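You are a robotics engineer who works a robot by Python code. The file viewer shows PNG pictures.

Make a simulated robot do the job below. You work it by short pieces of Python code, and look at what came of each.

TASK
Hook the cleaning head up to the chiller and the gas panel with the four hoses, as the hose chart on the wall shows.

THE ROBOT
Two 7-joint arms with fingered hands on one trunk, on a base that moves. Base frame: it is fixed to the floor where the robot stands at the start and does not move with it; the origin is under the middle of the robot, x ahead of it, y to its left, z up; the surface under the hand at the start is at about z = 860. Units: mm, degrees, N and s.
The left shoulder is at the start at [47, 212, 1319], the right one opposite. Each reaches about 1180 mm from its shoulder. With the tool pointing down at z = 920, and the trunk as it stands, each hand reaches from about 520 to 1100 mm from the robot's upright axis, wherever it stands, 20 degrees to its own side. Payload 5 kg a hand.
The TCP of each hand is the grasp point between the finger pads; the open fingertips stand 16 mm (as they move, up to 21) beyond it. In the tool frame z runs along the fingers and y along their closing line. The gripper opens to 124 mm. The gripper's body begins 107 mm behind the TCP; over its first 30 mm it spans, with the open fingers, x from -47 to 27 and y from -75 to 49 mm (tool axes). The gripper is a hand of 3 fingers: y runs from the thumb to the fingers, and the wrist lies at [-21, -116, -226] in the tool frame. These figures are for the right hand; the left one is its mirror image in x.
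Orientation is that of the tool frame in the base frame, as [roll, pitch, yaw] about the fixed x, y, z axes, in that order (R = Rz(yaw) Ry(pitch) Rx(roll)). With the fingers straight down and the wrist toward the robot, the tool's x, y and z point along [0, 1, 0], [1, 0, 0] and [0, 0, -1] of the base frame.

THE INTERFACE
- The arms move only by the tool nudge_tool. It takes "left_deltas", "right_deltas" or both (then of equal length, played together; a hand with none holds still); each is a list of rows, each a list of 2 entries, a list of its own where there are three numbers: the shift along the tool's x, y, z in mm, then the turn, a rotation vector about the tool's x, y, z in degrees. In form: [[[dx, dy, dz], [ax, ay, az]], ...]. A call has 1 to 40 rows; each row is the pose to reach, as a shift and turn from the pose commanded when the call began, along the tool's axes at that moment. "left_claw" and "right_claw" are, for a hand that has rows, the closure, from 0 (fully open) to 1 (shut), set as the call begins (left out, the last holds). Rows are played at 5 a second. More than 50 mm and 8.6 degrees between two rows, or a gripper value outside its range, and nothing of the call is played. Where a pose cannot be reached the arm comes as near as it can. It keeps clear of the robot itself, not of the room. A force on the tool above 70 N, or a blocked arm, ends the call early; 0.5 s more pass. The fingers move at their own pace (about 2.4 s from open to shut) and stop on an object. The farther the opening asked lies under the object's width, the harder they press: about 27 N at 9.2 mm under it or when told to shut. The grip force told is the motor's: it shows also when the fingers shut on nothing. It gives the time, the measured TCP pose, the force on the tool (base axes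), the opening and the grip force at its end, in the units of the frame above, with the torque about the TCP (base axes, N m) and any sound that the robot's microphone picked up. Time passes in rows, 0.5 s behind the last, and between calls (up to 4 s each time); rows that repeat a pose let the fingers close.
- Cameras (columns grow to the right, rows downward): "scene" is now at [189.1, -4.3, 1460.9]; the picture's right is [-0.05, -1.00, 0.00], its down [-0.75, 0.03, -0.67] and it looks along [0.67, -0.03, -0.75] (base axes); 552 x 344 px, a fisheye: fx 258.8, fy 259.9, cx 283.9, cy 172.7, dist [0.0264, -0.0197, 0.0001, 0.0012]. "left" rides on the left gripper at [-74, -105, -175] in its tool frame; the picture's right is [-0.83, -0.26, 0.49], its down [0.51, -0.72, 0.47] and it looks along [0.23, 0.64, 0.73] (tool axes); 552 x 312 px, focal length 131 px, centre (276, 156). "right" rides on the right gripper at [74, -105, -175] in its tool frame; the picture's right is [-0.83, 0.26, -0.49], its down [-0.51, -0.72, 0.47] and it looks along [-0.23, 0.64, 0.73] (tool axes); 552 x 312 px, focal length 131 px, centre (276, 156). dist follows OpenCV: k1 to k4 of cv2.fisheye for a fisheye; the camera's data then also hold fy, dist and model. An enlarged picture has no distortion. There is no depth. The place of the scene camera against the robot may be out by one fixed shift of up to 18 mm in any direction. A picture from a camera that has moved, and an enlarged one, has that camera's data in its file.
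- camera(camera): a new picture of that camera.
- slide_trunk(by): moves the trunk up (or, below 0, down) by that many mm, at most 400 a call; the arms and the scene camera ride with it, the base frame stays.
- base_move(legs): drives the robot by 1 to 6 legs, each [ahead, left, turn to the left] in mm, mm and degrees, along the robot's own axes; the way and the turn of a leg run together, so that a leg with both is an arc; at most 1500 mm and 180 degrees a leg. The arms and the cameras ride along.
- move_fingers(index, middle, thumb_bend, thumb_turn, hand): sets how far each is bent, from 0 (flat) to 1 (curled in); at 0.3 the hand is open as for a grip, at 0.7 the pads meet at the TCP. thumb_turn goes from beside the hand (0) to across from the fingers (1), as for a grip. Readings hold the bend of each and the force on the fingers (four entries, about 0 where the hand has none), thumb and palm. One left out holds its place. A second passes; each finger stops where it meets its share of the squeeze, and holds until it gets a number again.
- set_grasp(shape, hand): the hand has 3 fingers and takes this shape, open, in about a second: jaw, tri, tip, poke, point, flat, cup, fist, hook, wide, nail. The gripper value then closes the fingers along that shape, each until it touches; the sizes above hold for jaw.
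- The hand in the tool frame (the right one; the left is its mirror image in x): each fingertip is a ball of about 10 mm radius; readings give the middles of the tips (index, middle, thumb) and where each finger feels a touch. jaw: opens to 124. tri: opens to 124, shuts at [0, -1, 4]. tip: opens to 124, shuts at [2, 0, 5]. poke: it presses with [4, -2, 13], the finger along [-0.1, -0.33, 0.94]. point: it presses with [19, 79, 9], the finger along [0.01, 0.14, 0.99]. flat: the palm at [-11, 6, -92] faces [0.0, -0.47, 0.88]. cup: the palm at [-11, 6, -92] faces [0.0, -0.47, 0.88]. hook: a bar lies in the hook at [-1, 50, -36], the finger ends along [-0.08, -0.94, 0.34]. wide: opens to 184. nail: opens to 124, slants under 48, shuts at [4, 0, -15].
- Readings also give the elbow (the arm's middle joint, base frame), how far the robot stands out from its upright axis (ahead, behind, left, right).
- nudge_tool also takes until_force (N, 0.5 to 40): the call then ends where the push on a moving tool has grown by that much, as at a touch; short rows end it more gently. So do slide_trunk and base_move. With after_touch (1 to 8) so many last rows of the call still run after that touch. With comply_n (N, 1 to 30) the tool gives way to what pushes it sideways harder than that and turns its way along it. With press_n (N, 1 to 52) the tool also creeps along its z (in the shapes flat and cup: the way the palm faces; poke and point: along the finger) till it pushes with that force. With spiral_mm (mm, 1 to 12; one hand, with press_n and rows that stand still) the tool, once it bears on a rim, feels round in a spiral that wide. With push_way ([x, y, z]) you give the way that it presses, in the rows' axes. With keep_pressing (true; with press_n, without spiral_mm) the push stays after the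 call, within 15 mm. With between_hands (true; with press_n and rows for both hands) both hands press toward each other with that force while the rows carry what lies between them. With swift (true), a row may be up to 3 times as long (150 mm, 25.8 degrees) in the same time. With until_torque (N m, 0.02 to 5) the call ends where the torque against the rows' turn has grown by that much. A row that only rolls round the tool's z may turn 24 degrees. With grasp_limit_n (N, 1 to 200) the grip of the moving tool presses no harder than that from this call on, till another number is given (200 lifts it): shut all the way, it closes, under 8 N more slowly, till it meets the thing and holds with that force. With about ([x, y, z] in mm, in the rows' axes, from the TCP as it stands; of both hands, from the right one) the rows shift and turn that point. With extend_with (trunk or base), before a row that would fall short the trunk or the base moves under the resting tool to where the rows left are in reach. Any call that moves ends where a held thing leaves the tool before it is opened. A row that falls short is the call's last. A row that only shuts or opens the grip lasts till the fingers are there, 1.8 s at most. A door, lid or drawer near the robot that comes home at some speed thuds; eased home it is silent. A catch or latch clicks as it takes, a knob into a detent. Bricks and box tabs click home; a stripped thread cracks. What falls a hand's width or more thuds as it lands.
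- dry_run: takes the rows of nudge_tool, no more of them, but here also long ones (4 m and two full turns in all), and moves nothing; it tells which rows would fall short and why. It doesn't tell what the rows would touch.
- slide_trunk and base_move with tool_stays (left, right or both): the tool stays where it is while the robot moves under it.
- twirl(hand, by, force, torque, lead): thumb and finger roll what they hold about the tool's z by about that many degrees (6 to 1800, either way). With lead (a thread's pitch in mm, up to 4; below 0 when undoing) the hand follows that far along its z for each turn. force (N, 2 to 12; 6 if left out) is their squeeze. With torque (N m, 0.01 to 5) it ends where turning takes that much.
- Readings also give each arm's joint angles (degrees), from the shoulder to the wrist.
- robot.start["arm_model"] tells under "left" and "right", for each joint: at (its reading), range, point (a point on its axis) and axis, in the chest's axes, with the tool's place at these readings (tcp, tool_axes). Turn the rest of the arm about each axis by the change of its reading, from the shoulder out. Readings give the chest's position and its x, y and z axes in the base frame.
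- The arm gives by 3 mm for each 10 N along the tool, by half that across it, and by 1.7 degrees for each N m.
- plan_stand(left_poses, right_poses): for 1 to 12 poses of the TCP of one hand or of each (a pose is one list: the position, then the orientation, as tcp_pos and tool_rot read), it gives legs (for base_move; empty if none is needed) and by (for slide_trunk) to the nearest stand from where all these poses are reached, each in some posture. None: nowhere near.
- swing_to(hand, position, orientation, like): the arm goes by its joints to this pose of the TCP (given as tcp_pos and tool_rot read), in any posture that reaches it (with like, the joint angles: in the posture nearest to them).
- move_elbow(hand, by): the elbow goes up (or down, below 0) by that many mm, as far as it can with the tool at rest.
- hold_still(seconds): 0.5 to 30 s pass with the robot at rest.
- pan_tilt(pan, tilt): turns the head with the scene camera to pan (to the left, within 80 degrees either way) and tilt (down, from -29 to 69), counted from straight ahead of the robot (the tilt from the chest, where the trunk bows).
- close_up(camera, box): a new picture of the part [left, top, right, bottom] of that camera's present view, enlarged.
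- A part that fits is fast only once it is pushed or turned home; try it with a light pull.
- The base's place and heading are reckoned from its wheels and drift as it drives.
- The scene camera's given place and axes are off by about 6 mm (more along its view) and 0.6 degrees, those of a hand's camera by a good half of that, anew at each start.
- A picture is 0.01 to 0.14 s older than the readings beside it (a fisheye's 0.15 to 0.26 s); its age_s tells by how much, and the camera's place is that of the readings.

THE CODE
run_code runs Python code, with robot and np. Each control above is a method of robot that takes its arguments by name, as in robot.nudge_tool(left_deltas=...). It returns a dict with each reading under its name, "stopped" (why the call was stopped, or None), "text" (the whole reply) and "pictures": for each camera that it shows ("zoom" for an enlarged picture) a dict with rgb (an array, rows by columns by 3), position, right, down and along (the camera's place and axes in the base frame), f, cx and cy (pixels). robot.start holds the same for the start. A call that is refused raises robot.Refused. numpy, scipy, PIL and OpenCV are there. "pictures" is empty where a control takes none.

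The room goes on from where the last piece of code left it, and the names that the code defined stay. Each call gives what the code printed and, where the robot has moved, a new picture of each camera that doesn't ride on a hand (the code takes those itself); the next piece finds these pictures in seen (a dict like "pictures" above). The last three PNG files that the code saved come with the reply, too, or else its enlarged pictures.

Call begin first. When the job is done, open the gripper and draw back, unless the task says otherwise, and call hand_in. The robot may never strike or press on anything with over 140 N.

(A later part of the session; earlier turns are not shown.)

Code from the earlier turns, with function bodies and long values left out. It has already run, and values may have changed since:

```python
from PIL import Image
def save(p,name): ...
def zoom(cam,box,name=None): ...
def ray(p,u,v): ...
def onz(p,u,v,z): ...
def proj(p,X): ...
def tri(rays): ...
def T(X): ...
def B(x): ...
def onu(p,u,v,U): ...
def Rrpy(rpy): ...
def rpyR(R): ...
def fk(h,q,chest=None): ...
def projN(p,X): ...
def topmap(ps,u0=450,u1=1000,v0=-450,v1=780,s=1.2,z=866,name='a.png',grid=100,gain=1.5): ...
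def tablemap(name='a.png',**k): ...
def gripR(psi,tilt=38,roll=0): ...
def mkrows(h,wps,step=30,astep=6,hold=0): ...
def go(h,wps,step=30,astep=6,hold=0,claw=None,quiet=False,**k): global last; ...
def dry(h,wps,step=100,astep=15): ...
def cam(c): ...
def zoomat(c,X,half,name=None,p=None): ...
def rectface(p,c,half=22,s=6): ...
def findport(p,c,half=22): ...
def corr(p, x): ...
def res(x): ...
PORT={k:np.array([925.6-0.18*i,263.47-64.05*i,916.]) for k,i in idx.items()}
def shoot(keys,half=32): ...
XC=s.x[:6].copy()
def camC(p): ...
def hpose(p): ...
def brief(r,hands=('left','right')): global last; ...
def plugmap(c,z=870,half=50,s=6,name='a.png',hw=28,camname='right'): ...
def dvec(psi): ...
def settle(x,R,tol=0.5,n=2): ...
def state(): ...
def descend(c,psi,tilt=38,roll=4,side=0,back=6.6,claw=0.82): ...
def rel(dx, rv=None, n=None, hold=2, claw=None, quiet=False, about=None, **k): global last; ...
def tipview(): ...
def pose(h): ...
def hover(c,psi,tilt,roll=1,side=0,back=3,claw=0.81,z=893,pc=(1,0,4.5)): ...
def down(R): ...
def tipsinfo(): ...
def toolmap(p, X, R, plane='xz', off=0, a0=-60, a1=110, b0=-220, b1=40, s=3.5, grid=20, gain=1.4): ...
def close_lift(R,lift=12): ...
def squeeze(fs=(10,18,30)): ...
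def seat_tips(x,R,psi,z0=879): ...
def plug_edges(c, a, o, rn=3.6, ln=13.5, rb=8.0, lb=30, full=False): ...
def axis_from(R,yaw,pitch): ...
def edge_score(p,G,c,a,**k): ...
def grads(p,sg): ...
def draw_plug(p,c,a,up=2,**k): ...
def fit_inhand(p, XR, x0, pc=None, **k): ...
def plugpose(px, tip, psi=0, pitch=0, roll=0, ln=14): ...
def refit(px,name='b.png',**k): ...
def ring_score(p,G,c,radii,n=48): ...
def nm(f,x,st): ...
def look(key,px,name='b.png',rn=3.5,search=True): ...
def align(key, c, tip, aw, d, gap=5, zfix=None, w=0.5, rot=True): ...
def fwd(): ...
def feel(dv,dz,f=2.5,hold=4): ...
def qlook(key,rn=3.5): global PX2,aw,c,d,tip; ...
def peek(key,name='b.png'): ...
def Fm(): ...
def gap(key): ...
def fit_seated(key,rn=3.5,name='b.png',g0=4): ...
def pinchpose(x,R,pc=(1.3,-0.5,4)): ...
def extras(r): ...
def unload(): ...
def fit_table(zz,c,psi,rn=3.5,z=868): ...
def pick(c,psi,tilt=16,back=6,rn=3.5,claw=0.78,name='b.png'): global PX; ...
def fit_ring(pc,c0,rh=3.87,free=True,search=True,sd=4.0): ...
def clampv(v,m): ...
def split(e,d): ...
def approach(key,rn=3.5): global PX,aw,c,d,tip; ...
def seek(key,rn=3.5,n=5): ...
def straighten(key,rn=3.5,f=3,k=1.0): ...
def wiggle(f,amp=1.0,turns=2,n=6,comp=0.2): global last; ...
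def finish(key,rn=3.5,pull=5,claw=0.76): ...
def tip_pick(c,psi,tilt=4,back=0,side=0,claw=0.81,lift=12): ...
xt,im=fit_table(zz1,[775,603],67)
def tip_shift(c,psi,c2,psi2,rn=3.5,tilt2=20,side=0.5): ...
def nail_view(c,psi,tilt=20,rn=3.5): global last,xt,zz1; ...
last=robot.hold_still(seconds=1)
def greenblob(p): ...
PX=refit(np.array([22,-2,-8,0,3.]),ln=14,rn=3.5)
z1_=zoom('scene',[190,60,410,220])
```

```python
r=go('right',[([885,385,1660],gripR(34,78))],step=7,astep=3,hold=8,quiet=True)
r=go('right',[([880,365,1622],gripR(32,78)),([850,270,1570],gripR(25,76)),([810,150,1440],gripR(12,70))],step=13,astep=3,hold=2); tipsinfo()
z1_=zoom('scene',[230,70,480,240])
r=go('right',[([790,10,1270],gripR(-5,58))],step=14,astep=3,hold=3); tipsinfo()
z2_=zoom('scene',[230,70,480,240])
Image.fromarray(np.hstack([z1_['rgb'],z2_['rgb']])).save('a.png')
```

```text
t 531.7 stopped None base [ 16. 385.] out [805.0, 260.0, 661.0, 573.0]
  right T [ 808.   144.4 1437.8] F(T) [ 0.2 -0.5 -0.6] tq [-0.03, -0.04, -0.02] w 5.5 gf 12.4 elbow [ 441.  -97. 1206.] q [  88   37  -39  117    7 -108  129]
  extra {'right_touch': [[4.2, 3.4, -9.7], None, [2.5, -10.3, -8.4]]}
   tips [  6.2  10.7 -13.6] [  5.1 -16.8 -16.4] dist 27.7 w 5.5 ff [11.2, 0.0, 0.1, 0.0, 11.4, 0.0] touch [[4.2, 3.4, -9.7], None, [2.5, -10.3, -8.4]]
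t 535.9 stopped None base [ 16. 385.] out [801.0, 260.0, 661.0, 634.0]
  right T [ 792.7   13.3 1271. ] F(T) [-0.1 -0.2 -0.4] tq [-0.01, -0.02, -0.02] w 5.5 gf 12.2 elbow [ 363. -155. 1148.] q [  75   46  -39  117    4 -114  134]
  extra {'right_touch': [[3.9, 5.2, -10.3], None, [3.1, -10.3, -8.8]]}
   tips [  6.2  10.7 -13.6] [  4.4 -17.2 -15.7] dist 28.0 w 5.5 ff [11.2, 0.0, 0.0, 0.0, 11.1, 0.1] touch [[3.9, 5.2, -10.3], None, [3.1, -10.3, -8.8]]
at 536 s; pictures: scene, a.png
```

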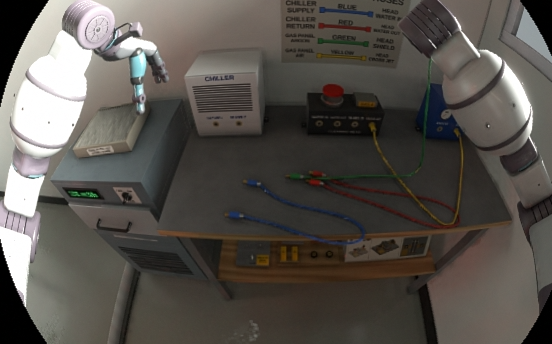

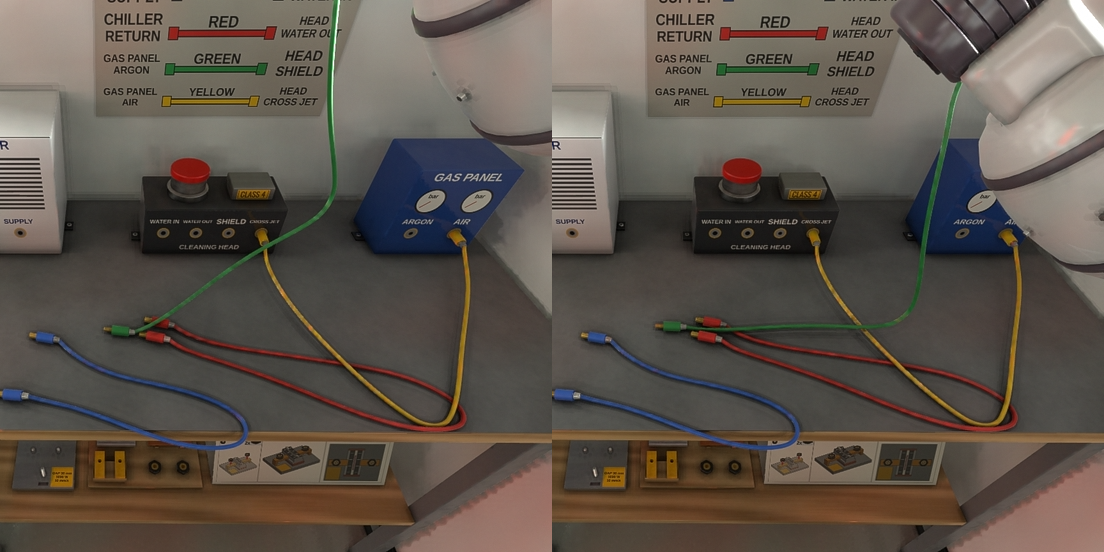

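```python
r=go('right',[([790,-110,1120],gripR(-3,40)),([820,-175,980],gripR(0,18)),([825,-185,905],gripR(5,5))],step=14,astep=3,hold=3); tipsinfo()
ps=tablemap()
```

```text
t 543.1 stopped None base [ 16. 385.] out [874.0, 260.0, 661.0, 637.0]
  right T [ 825.6 -186.6  904.7] F(T) [-0.  -0.2 -0.1] tq [0.02, 0.04, 0.01] w 5.4 gf 12.5 elbow [ 337. -163. 1117.] q [ 69  47 -46  74  24 -95  99]
  extra {'right_touch': [[3.8, 4.5, -10.9], None, [3.7, -9.2, -9.0]]}
   tips [  6.2  10.7 -13.6] [  4.4 -17.2 -15.7] dist 28.0 w 5.4 ff [10.1, 0.0, 0.1, 0.1, 10.6, 0.0] touch [[3.8, 4.5, -10.9], None, [3.7, -9.2, -9.0]]
at 543 s; pictures: scene, a.png
```

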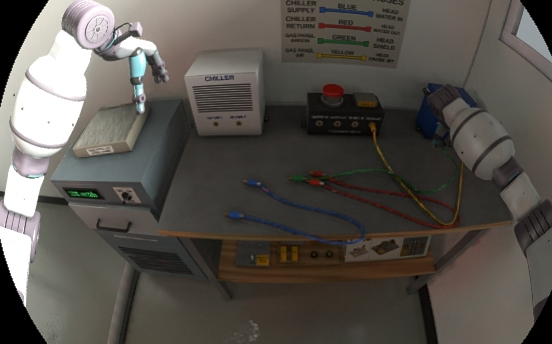

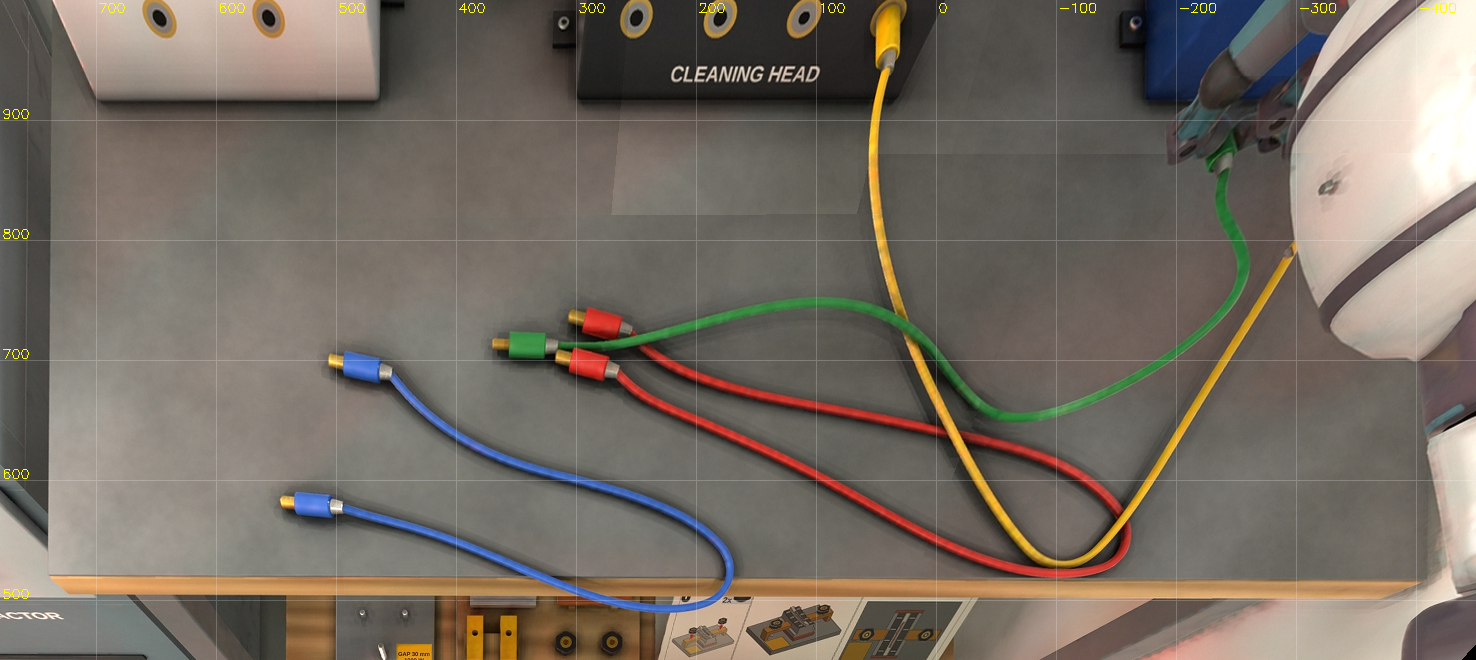

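```python
go('right',[([820,-180,866],gripR(12,4))],step=8,hold=1,quiet=True)
r=rel([0,0,-14],n=10,hold=0,until_force=1.5)
rel([0,0,0],hold=6,claw=0.76,quiet=True)
rel([0,0,35],hold=0,quiet=True)
nail_view([826,-179],12)
```

```text
t 546.4 stopped stopped in row 6 (right hand): the force on the tool changed by as much as was asked; the commanded pose now lies on the row's line, as far along as the tool got base [ 16. 385.] out [855.0, 260.0, 661.0, 641.0]
  right T [ 818.4 -178.6  861. ] F(T) [-0.5  0.4  1.1] tq [0.02, 0.02, -0.02] w 5.4 gf 12.4 elbow [ 324. -167. 1108.] q [ 66  48 -48  74  25 -89  96]
  extra {'right_touch': [[4.1, 4.6, -11.7], None, [3.5, -9.0, -9.3]], 'stopped in row 6 (right hand)': "the force on the tool changed by as much as was asked; the commanded pose now lies on the row's line, as far along as the tool got"}
t 552.6 stopped None base [ 16. 385.] out [801.0, 260.0, 661.0, 692.0]
  right T [ 786.4 -187.5  899.5] F(T) [-0.3  0.2 -0.1] tq [-0.01, 0.01, 0.01] w 27.0 gf 0.1 elbow [ 249. -221. 1113.] q [ 56  57 -42  90  24 -83 112]
on table [ 827.2 -181.3   23.5] 0.95
at 553 s; pictures: scene, a.png
```

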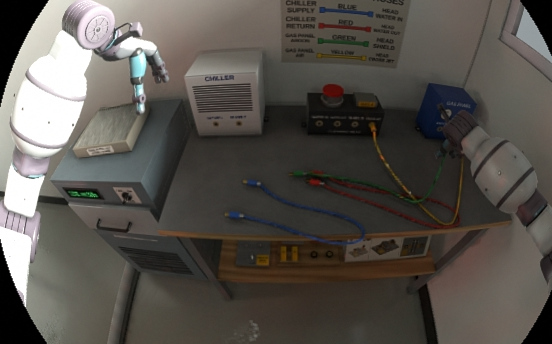

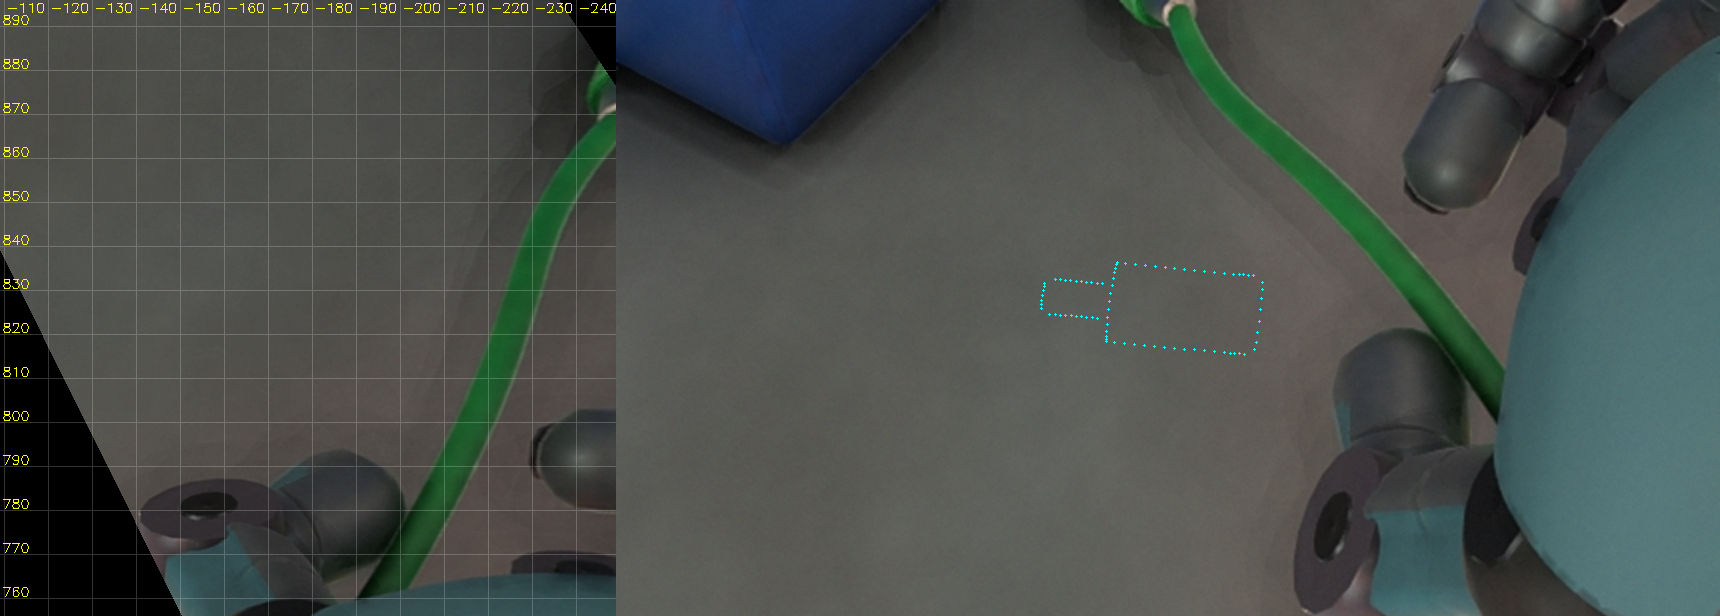

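```python
go('right',[([790,-200,960],gripR(5,25)),([800,-240,970],gripR(0,25))],hold=3)
zh=zoomat('right',[880,-250,875],40,'b.png'); zs=zoomat('scene',[880,-250,875],25,'c.png')
ps=tablemap()
```

```text
t 554.3 stopped None base [ 16. 385.] out [801.0, 260.0, 661.0, 698.0]
  right T [ 801.  -239.   968.7] F(T) [ 0.3  0.  -0.4] tq [-0.02, 0.02, 0.0] w 27.4 gf 0.0 elbow [ 255. -226. 1132.] q [ 59  58 -38  88  24 -86 115]
at 555 s; pictures: scene, b.png, c.png, a.png
```

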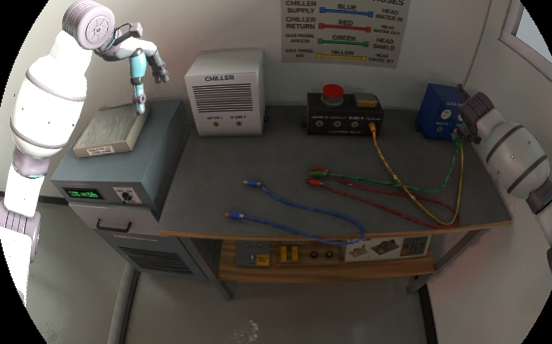

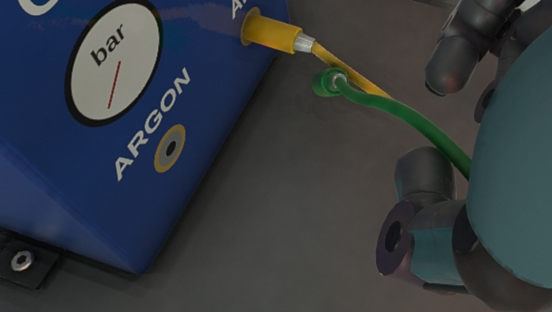

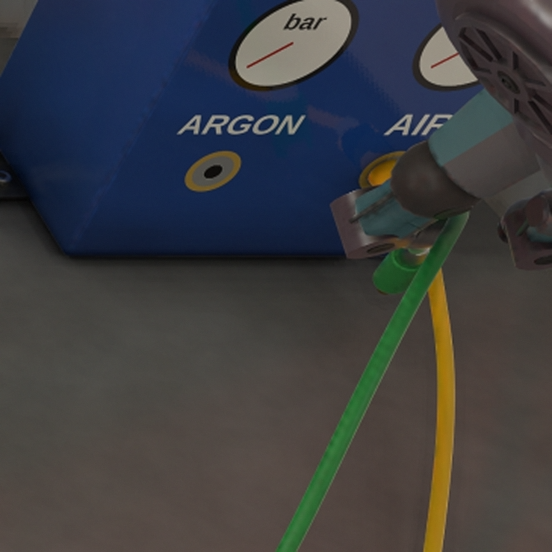

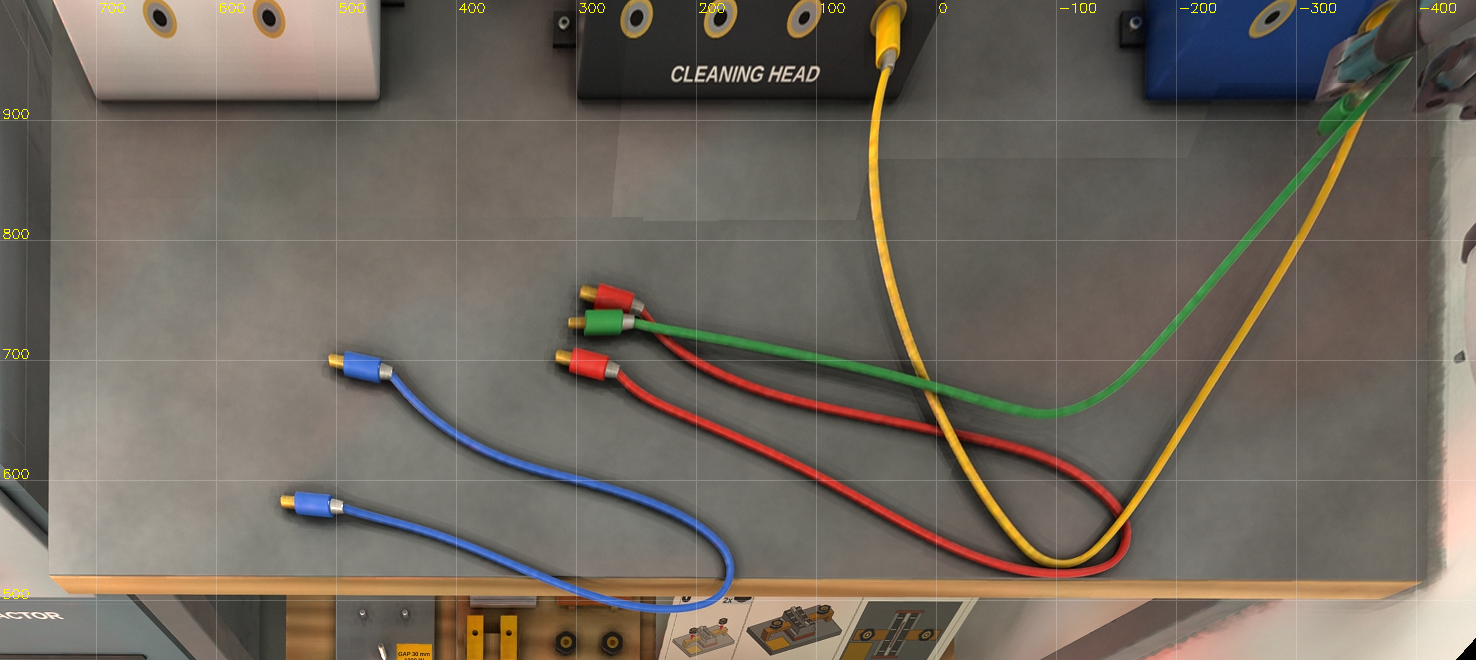

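```python
X,R=pose('right'); tipsinfo()
zh=corr(zoomat('right',T(X+R@np.array([10,5,-10])),30),XC); save(zh,'b.png')
zs=zoomat('scene',T(X+R@np.array([4,0,-10])),16,'c.png')
for t in np.array(last['right_fingertips']): print(proj(zh,X+R@t),proj(zs,X+R@t))
```

```text
tips [  5.   24.2 -13.8] [  3.2 -23.9 -15.9] dist 48.2 w 27.4 ff [0.0, 0.1, 0.0, 0.0, 0.0, 0.1] touch None
[326.04 109.53] [336.14 280.97]
[454.85 162.23] [369.   273.85]
[297.45 249.27] [211.   283.52]
at 555 s; pictures: b.png, c.png
```

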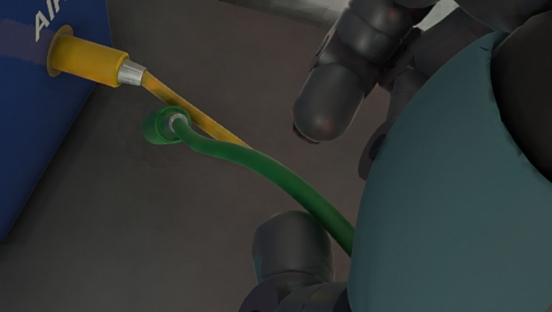

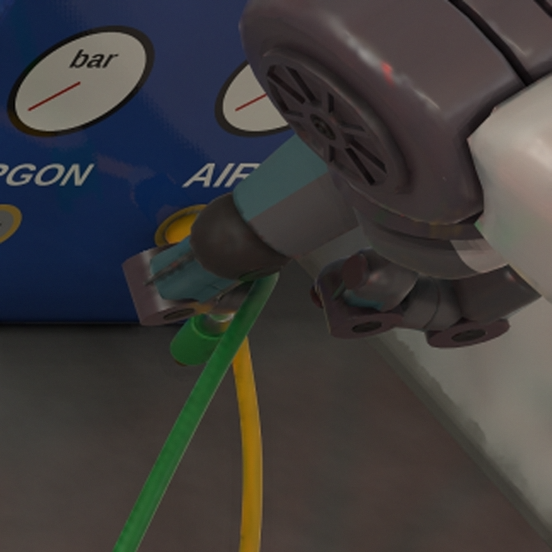

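```python
r=rel([0,0,0],hold=9,claw=1.0,grasp_limit_n=8); tipsinfo()
X,R=pose('right')
zh=corr(zoomat('right',T(X+R@np.array([10,5,-10])),30),XC); save(zh,'b.png')
zs=zoomat('scene',T(X+R@np.array([4,0,-10])),16,'c.png')
```

```text
t 557.5 stopped None base [ 16. 385.] out [801.0, 260.0, 661.0, 696.0]
  right T [ 801.2 -239.1  968.3] F(T) [ 0.1  0.2 -0.2] tq [0.0, 0.02, -0.06] w 0.6 gf 7.5 elbow [ 255. -226. 1132.] q [ 59  58 -38  88  24 -86 115]
   tips [  5.7   7.2 -13.7] [  2.5 -15.4 -16.5] dist 23.0 w 0.6 ff [0.0, 0.0, 0.0, 0.1, 0.1, 0.1] touch None
at 558 s; pictures: scene, b.png, c.png
```

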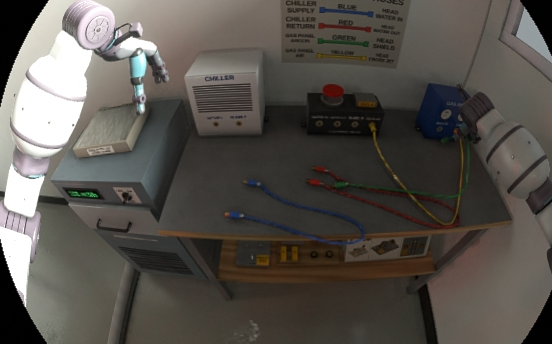

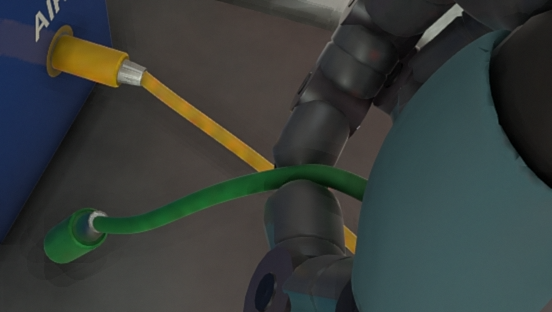

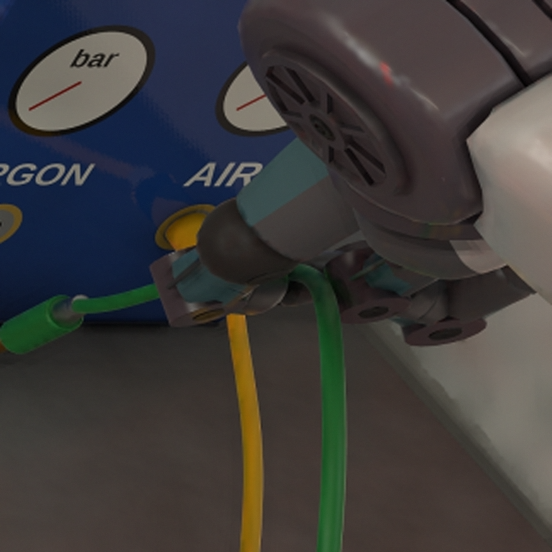

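```python
ps=tablemap()
zh=corr(zoomat('right',[870,-215,900],30),XC); zs=zoomat('scene',[870,-215,900],14)
a,b=greenblob(zh),greenblob(zs); print(a,b)
Xg,e=tri([ray(zh,*a),ray(zs,*b)]); print(T(Xg),e)
save(zh,'b.png');save(zs,'c.png')
```

```text
(np.int64(267), np.int64(114)) (np.int64(296), np.int64(286))
[ 885.77 -235.11  888.86] [3.6, 3.6]
at 558 s; pictures: a.png, b.png, c.png
```

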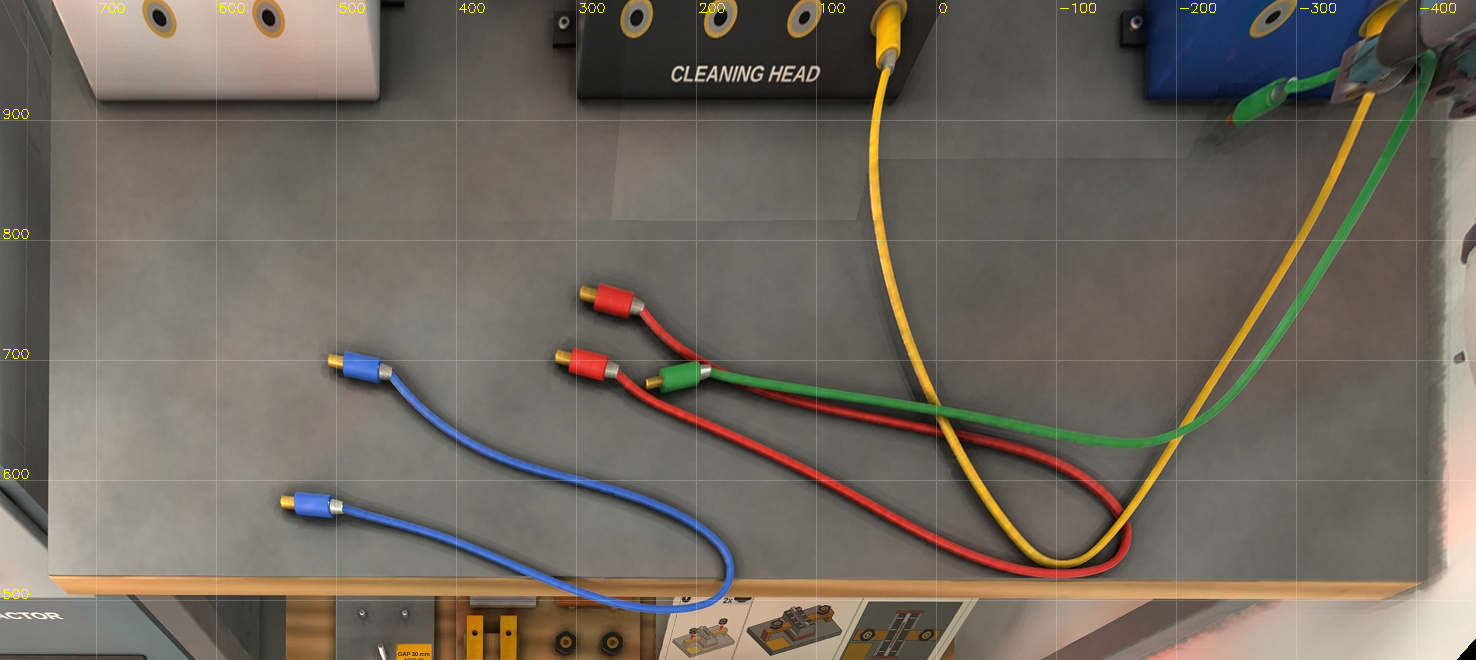

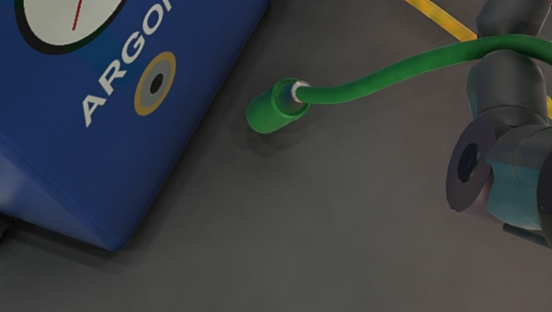

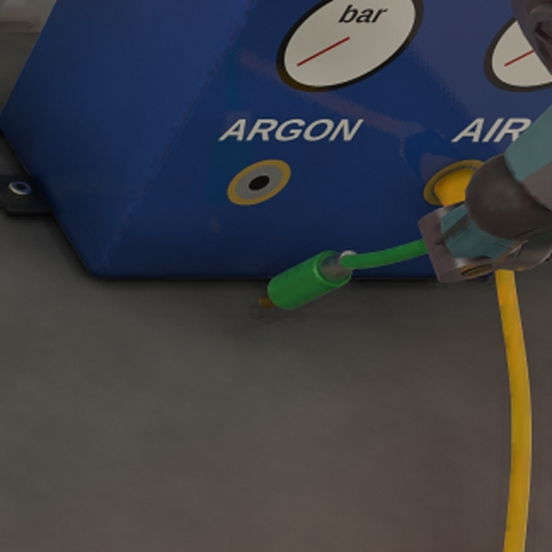

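```python
go('right',[([760,-200,965],gripR(20,22))],step=8,astep=3,hold=3)
z1_=zoomat('scene',[820,-170,890],45); h1=cam('right')
go('right',[([735,-160,945],gripR(35,18))],step=8,astep=3,hold=3)
z2_=zoomat('scene',[820,-170,890],45); h2=cam('right')
Image.fromarray(np.vstack([np.hstack([z1_['rgb'],z2_['rgb']]),np.hstack([h1['rgb'],h2['rgb']])])).save('a.png')
```

```text
t 560.0 stopped None base [ 16. 385.] out [801.0, 260.0, 661.0, 731.0]
  right T [ 760.5 -201.   966.6] F(T) [ 0.2  0.5 -0.4] tq [-0.04, 0.01, -0.03] w 0.8 gf 7.9 elbow [ 200. -260. 1161.] q [ 53  67 -38  98  32 -76 104]
t 562.5 stopped None base [ 16. 385.] out [801.0, 260.0, 661.0, 742.0]
  right T [ 733.3 -160.6  946.4] F(T) [ 0.1 -0.   0.2] tq [-0.02, -0.05, -0.03] w 0.7 gf 8.2 elbow [ 178. -269. 1176.] q [ 50  70 -39 103  36 -68  94]
at 563 s; pictures: scene, a.png
```

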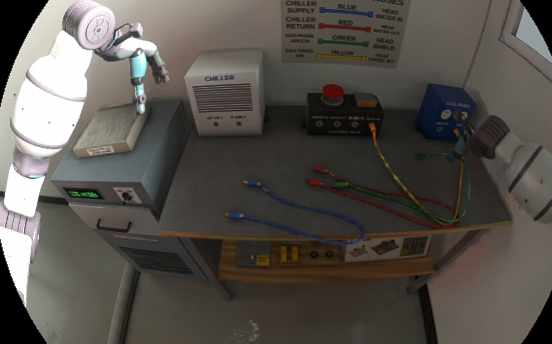

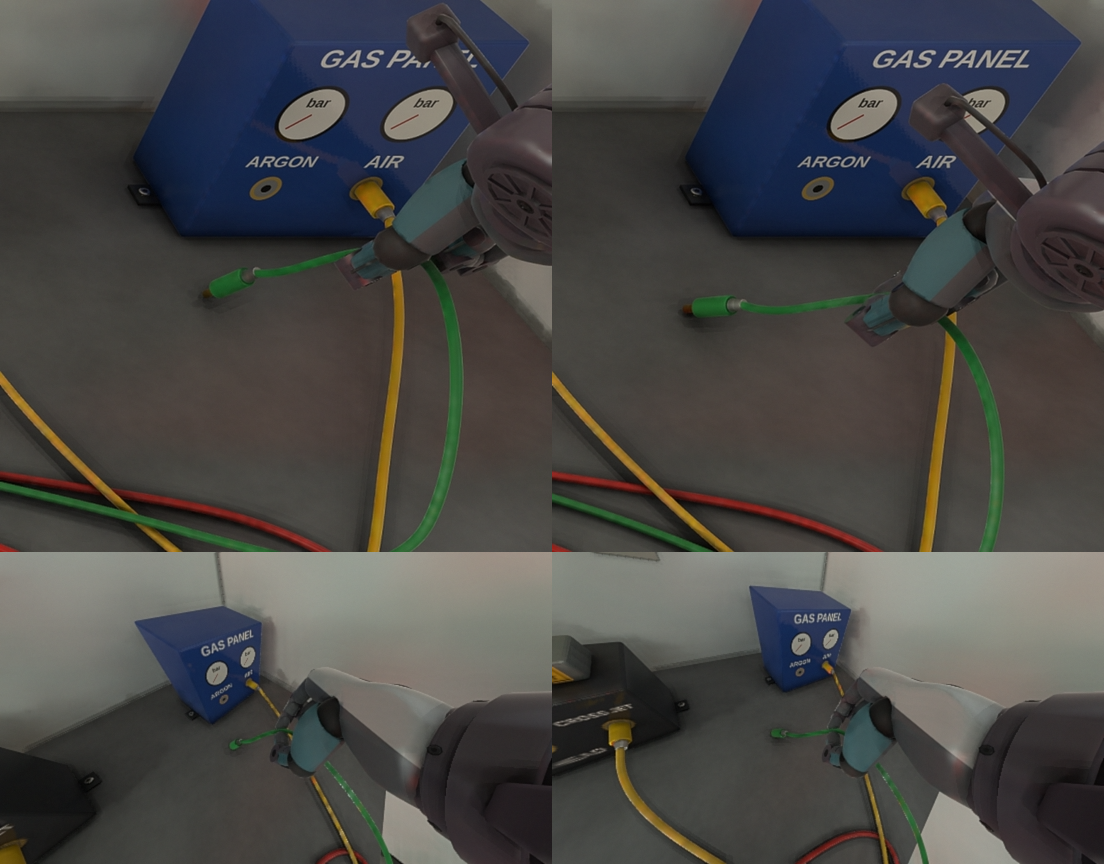

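```python
last=robot.move_elbow(hand='right',by=-60)
go('right',[([735,-160,900],gripR(40,10)),([735,-162,868],gripR(42,6))],step=7,astep=3,hold=2)
z1_=zoomat('scene',[780,-140,880],45); h1=cam('right')
rel([0,0,0],hold=10,claw=0.55)
z2_=zoomat('scene',[780,-140,880],45); h2=cam('right')
Image.fromarray(np.vstack([np.hstack([z1_['rgb'],z2_['rgb']]),np.hstack([h1['rgb'],h2['rgb']])])).save('a.png')
```

```text
t 566.6 stopped None base [ 16. 385.] out [801.0, 260.0, 661.0, 707.0]
  right T [ 734.9 -162.9  867.7] F(T) [ 0.  -0.8  0.1] tq [-0.01, -0.07, 0.02] w 0.7 gf 8.3 elbow [ 202. -234. 1106.] q [ 45  60 -32  96  30 -73  76]
t 569.6 stopped None base [ 16. 385.] out [801.0, 260.0, 661.0, 707.0]
  right T [ 734.9 -162.7  867.4] F(T) [-0.1 -0.1 -0. ] tq [-0.02, 0.0, -0.04] w 55.8 gf 0.0 elbow [ 202. -234. 1106.] q [ 45  60 -32  96  30 -73  76]
at 570 s; pictures: scene, a.png
```

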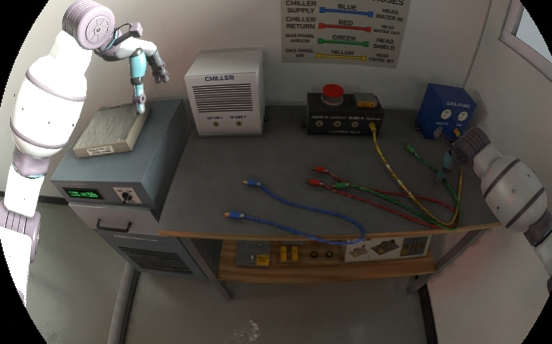

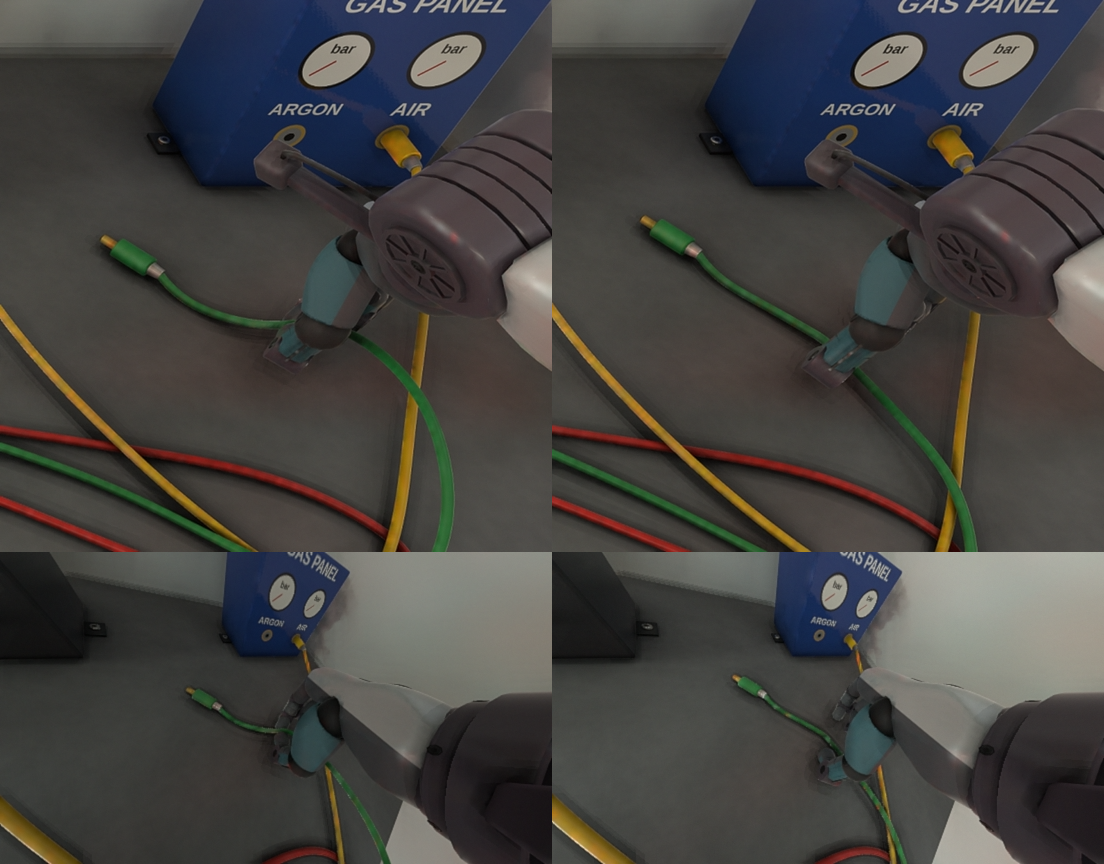

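```python
rel([-12,14,0],n=3,hold=2,quiet=True)
rel([0,0,30],n=4,hold=2,quiet=True)
z1_=zoomat('scene',[780,-140,880],45); h1=cam('right')
Image.fromarray(np.vstack([z1_['rgb'],h1['rgb']])).save('b.png')
ps=tablemap()
```

```text
at 572 s; pictures: scene, b.png, a.png
```

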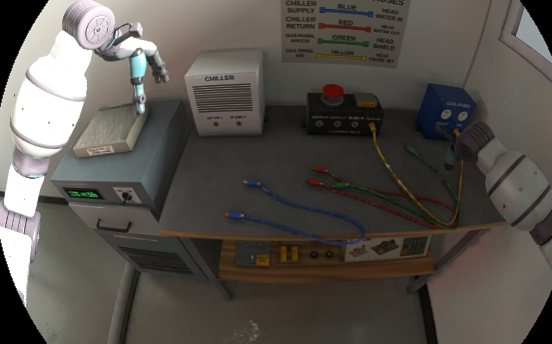

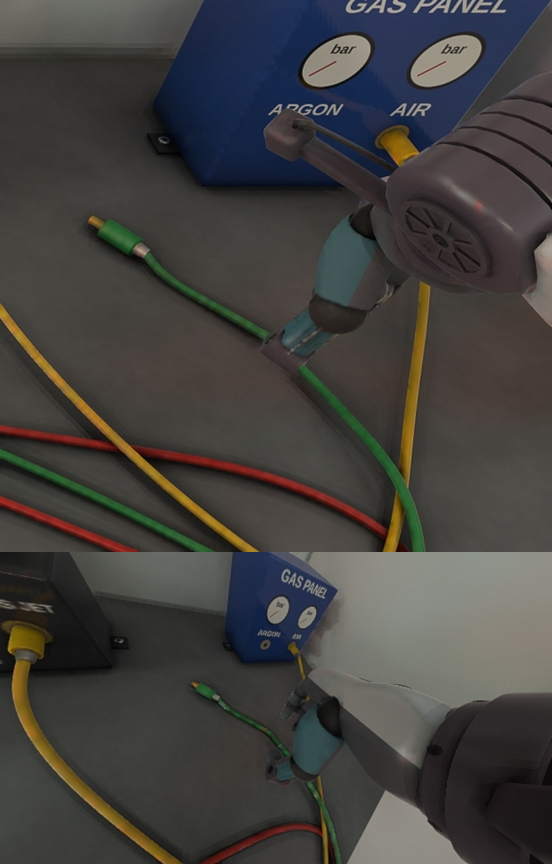

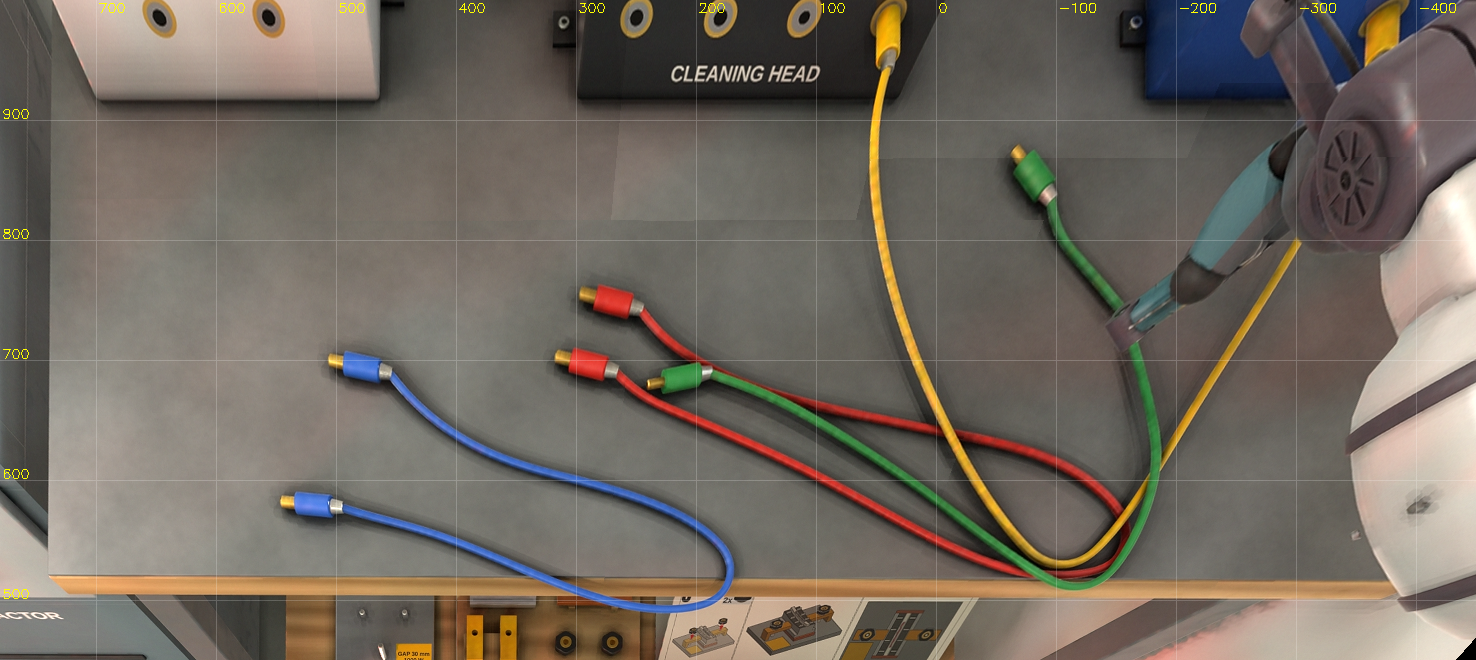

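```python
rel([0,0,15],hold=0,quiet=True)
nail_view([855,-81],35)
```

```text
t 575.3 stopped None base [ 16. 385.] out [848.0, 260.0, 661.0, 659.0]
  right T [ 819.7 -105.5  900.2] F(T) [ 0.1  0.  -0.1] tq [0.04, 0.02, 0.01] w 27.0 gf 0.0 elbow [ 251. -183. 1064.] q [ 50  50 -30  92  23 -74  87]
on table [851.  -78.1  35.6] 4.79
at 575 s; pictures: scene, a.png
```

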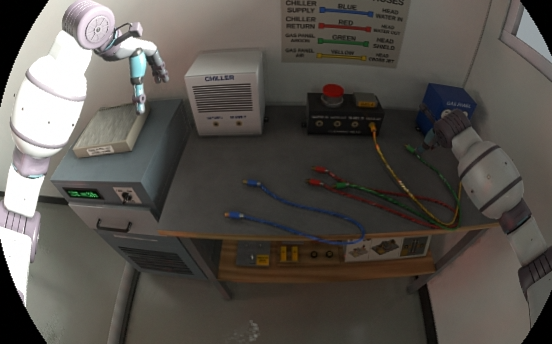

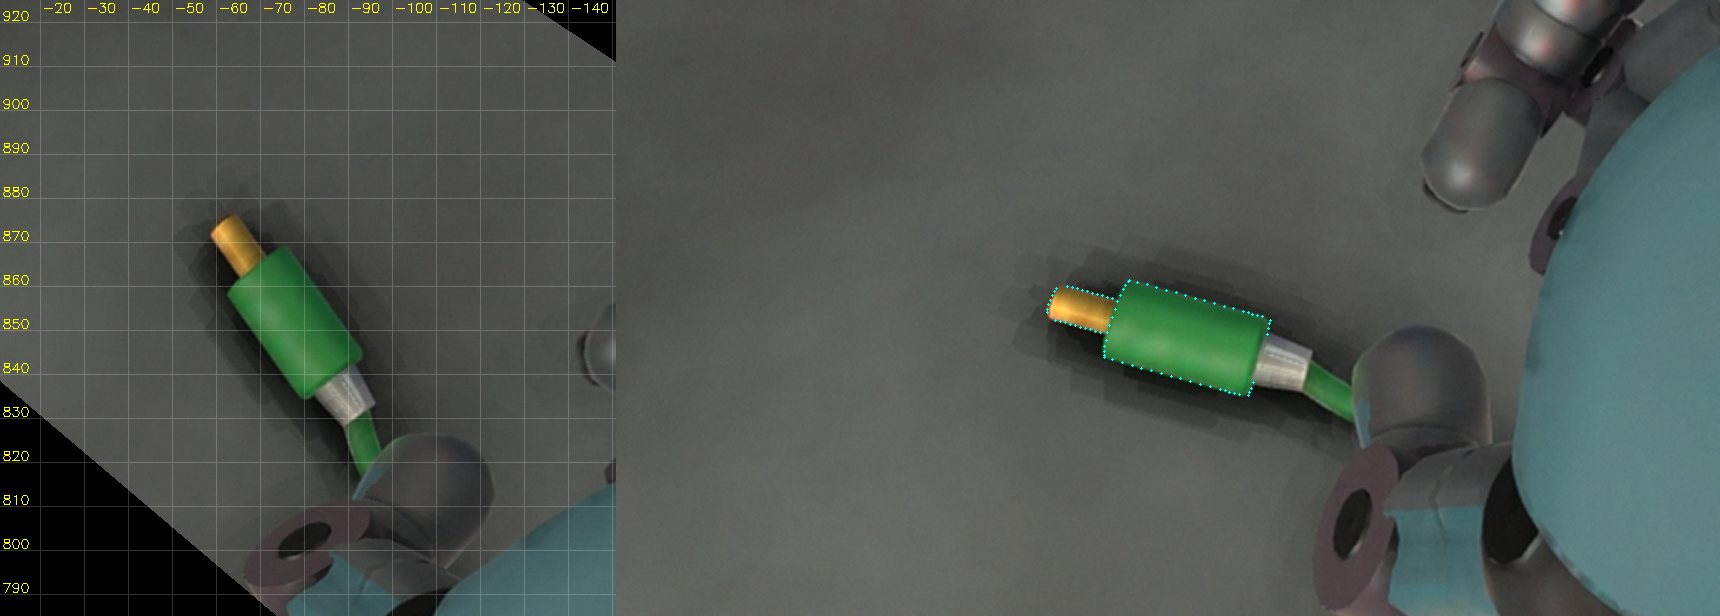

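```python
pick(xt[:2],xt[2],tilt=20,back=6.5,name='a.png')
assert last.get('right_touch') and abs(PX[4]-20)<8
PORT['AR']=np.array([921.2,-221.6,915.5])
r=go('right',[plugpose(PX,[880,-90,905],25),plugpose(PX,[885,-180,918],5),plugpose(PX,[892,-222,916],0)],step=12,astep=3,hold=3)
tipsinfo()
PX,c,tip,aw,d=look('AR',PX)
```

```text
at [846.8 -82.1 875.6] err [-0.1 -1.1  0.6]
  seat [849.4 -80.8 855.9] [1.7, 0.0, 0.0, 0.0, 2.0, 0.1] [[-1.8, 16.9, -6.5], None, [-2.0, -15.6, -6.2]]
   tips [  6.1  13.2 -15. ] [  3.3 -18.  -17.3] dist 31.4 w 11.0 ff [5.9, 0.1, 0.0, 0.1, 6.2, 0.0] touch [[3.1, 8.5, -11.6], None, [0.2, -10.5, -12.3]]
12 12.0   tips [  5.5  12.  -14.6] [  3.3 -18.  -17.3] dist 30.2 w 9.0 ff [11.3, 0.0, 0.1, 0.1, 13.5, 0.0] touch [[5.1, 5.7, -14.1], None, [2.4, -10.0, -12.3]]
30 26.6   tips [  9.4  11.2 -14.8] [  3.8 -17.5 -17.3] dist 29.3 w 7.2 ff [22.5, 0.0, 0.0, 0.0, 27.3, 0.0] touch [[8.0, 5.0, -14.1], None, [4.1, -10.8, -12.8]]
12.3   tips [  5.3  11.6 -14.1] [  5.2 -18.7 -16.4] dist 30.4 w 7.3 ff [11.7, 0.0, 0.0, 0.1, 10.5, 0.0] touch [[5.5, 5.6, -13.1], None, [3.7, -9.8, -13.5]]
in hand [23.2 -0.9 -2.5  2.4 24.4] 3.81
t 588.2 stopped None base [ 16. 385.] out [858.0, 260.0, 661.0, 672.0]
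  right T [ 857.2 -222.   905.7] F(T) [-0.3 -0.3 -0.5] tq [0.0, -0.01, -0.02] w 7.3 gf 12.9 elbow [ 299. -145. 1057.] q [ 56  44 -26  76  10 -82 104]
  extra {'right_touch': [[5.0, 5.7, -12.8], None, [3.2, -10.2, -13.6]]}
   tips [  5.3  11.6 -14.1] [  4.5 -16.9 -16.2] dist 28.6 w 7.3 ff [11.4, 0.1, 0.0, 0.0, 10.7, 0.1] touch [[5.0, 5.7, -12.8], None, [3.2, -10.2, -13.6]]
in hand [22.5 -1.1 -1.9  0.2 23.5] 4.33 | port [ 921.6 -221.   915.4] tip [ 890.7 -218.9  915.1] port-tip [31.  -2.1  0.3] psi,pitch [1.9 0.8] view [ 0.32 -0.48 -0.81]
at 588 s; pictures: scene, a.png, b.png
```

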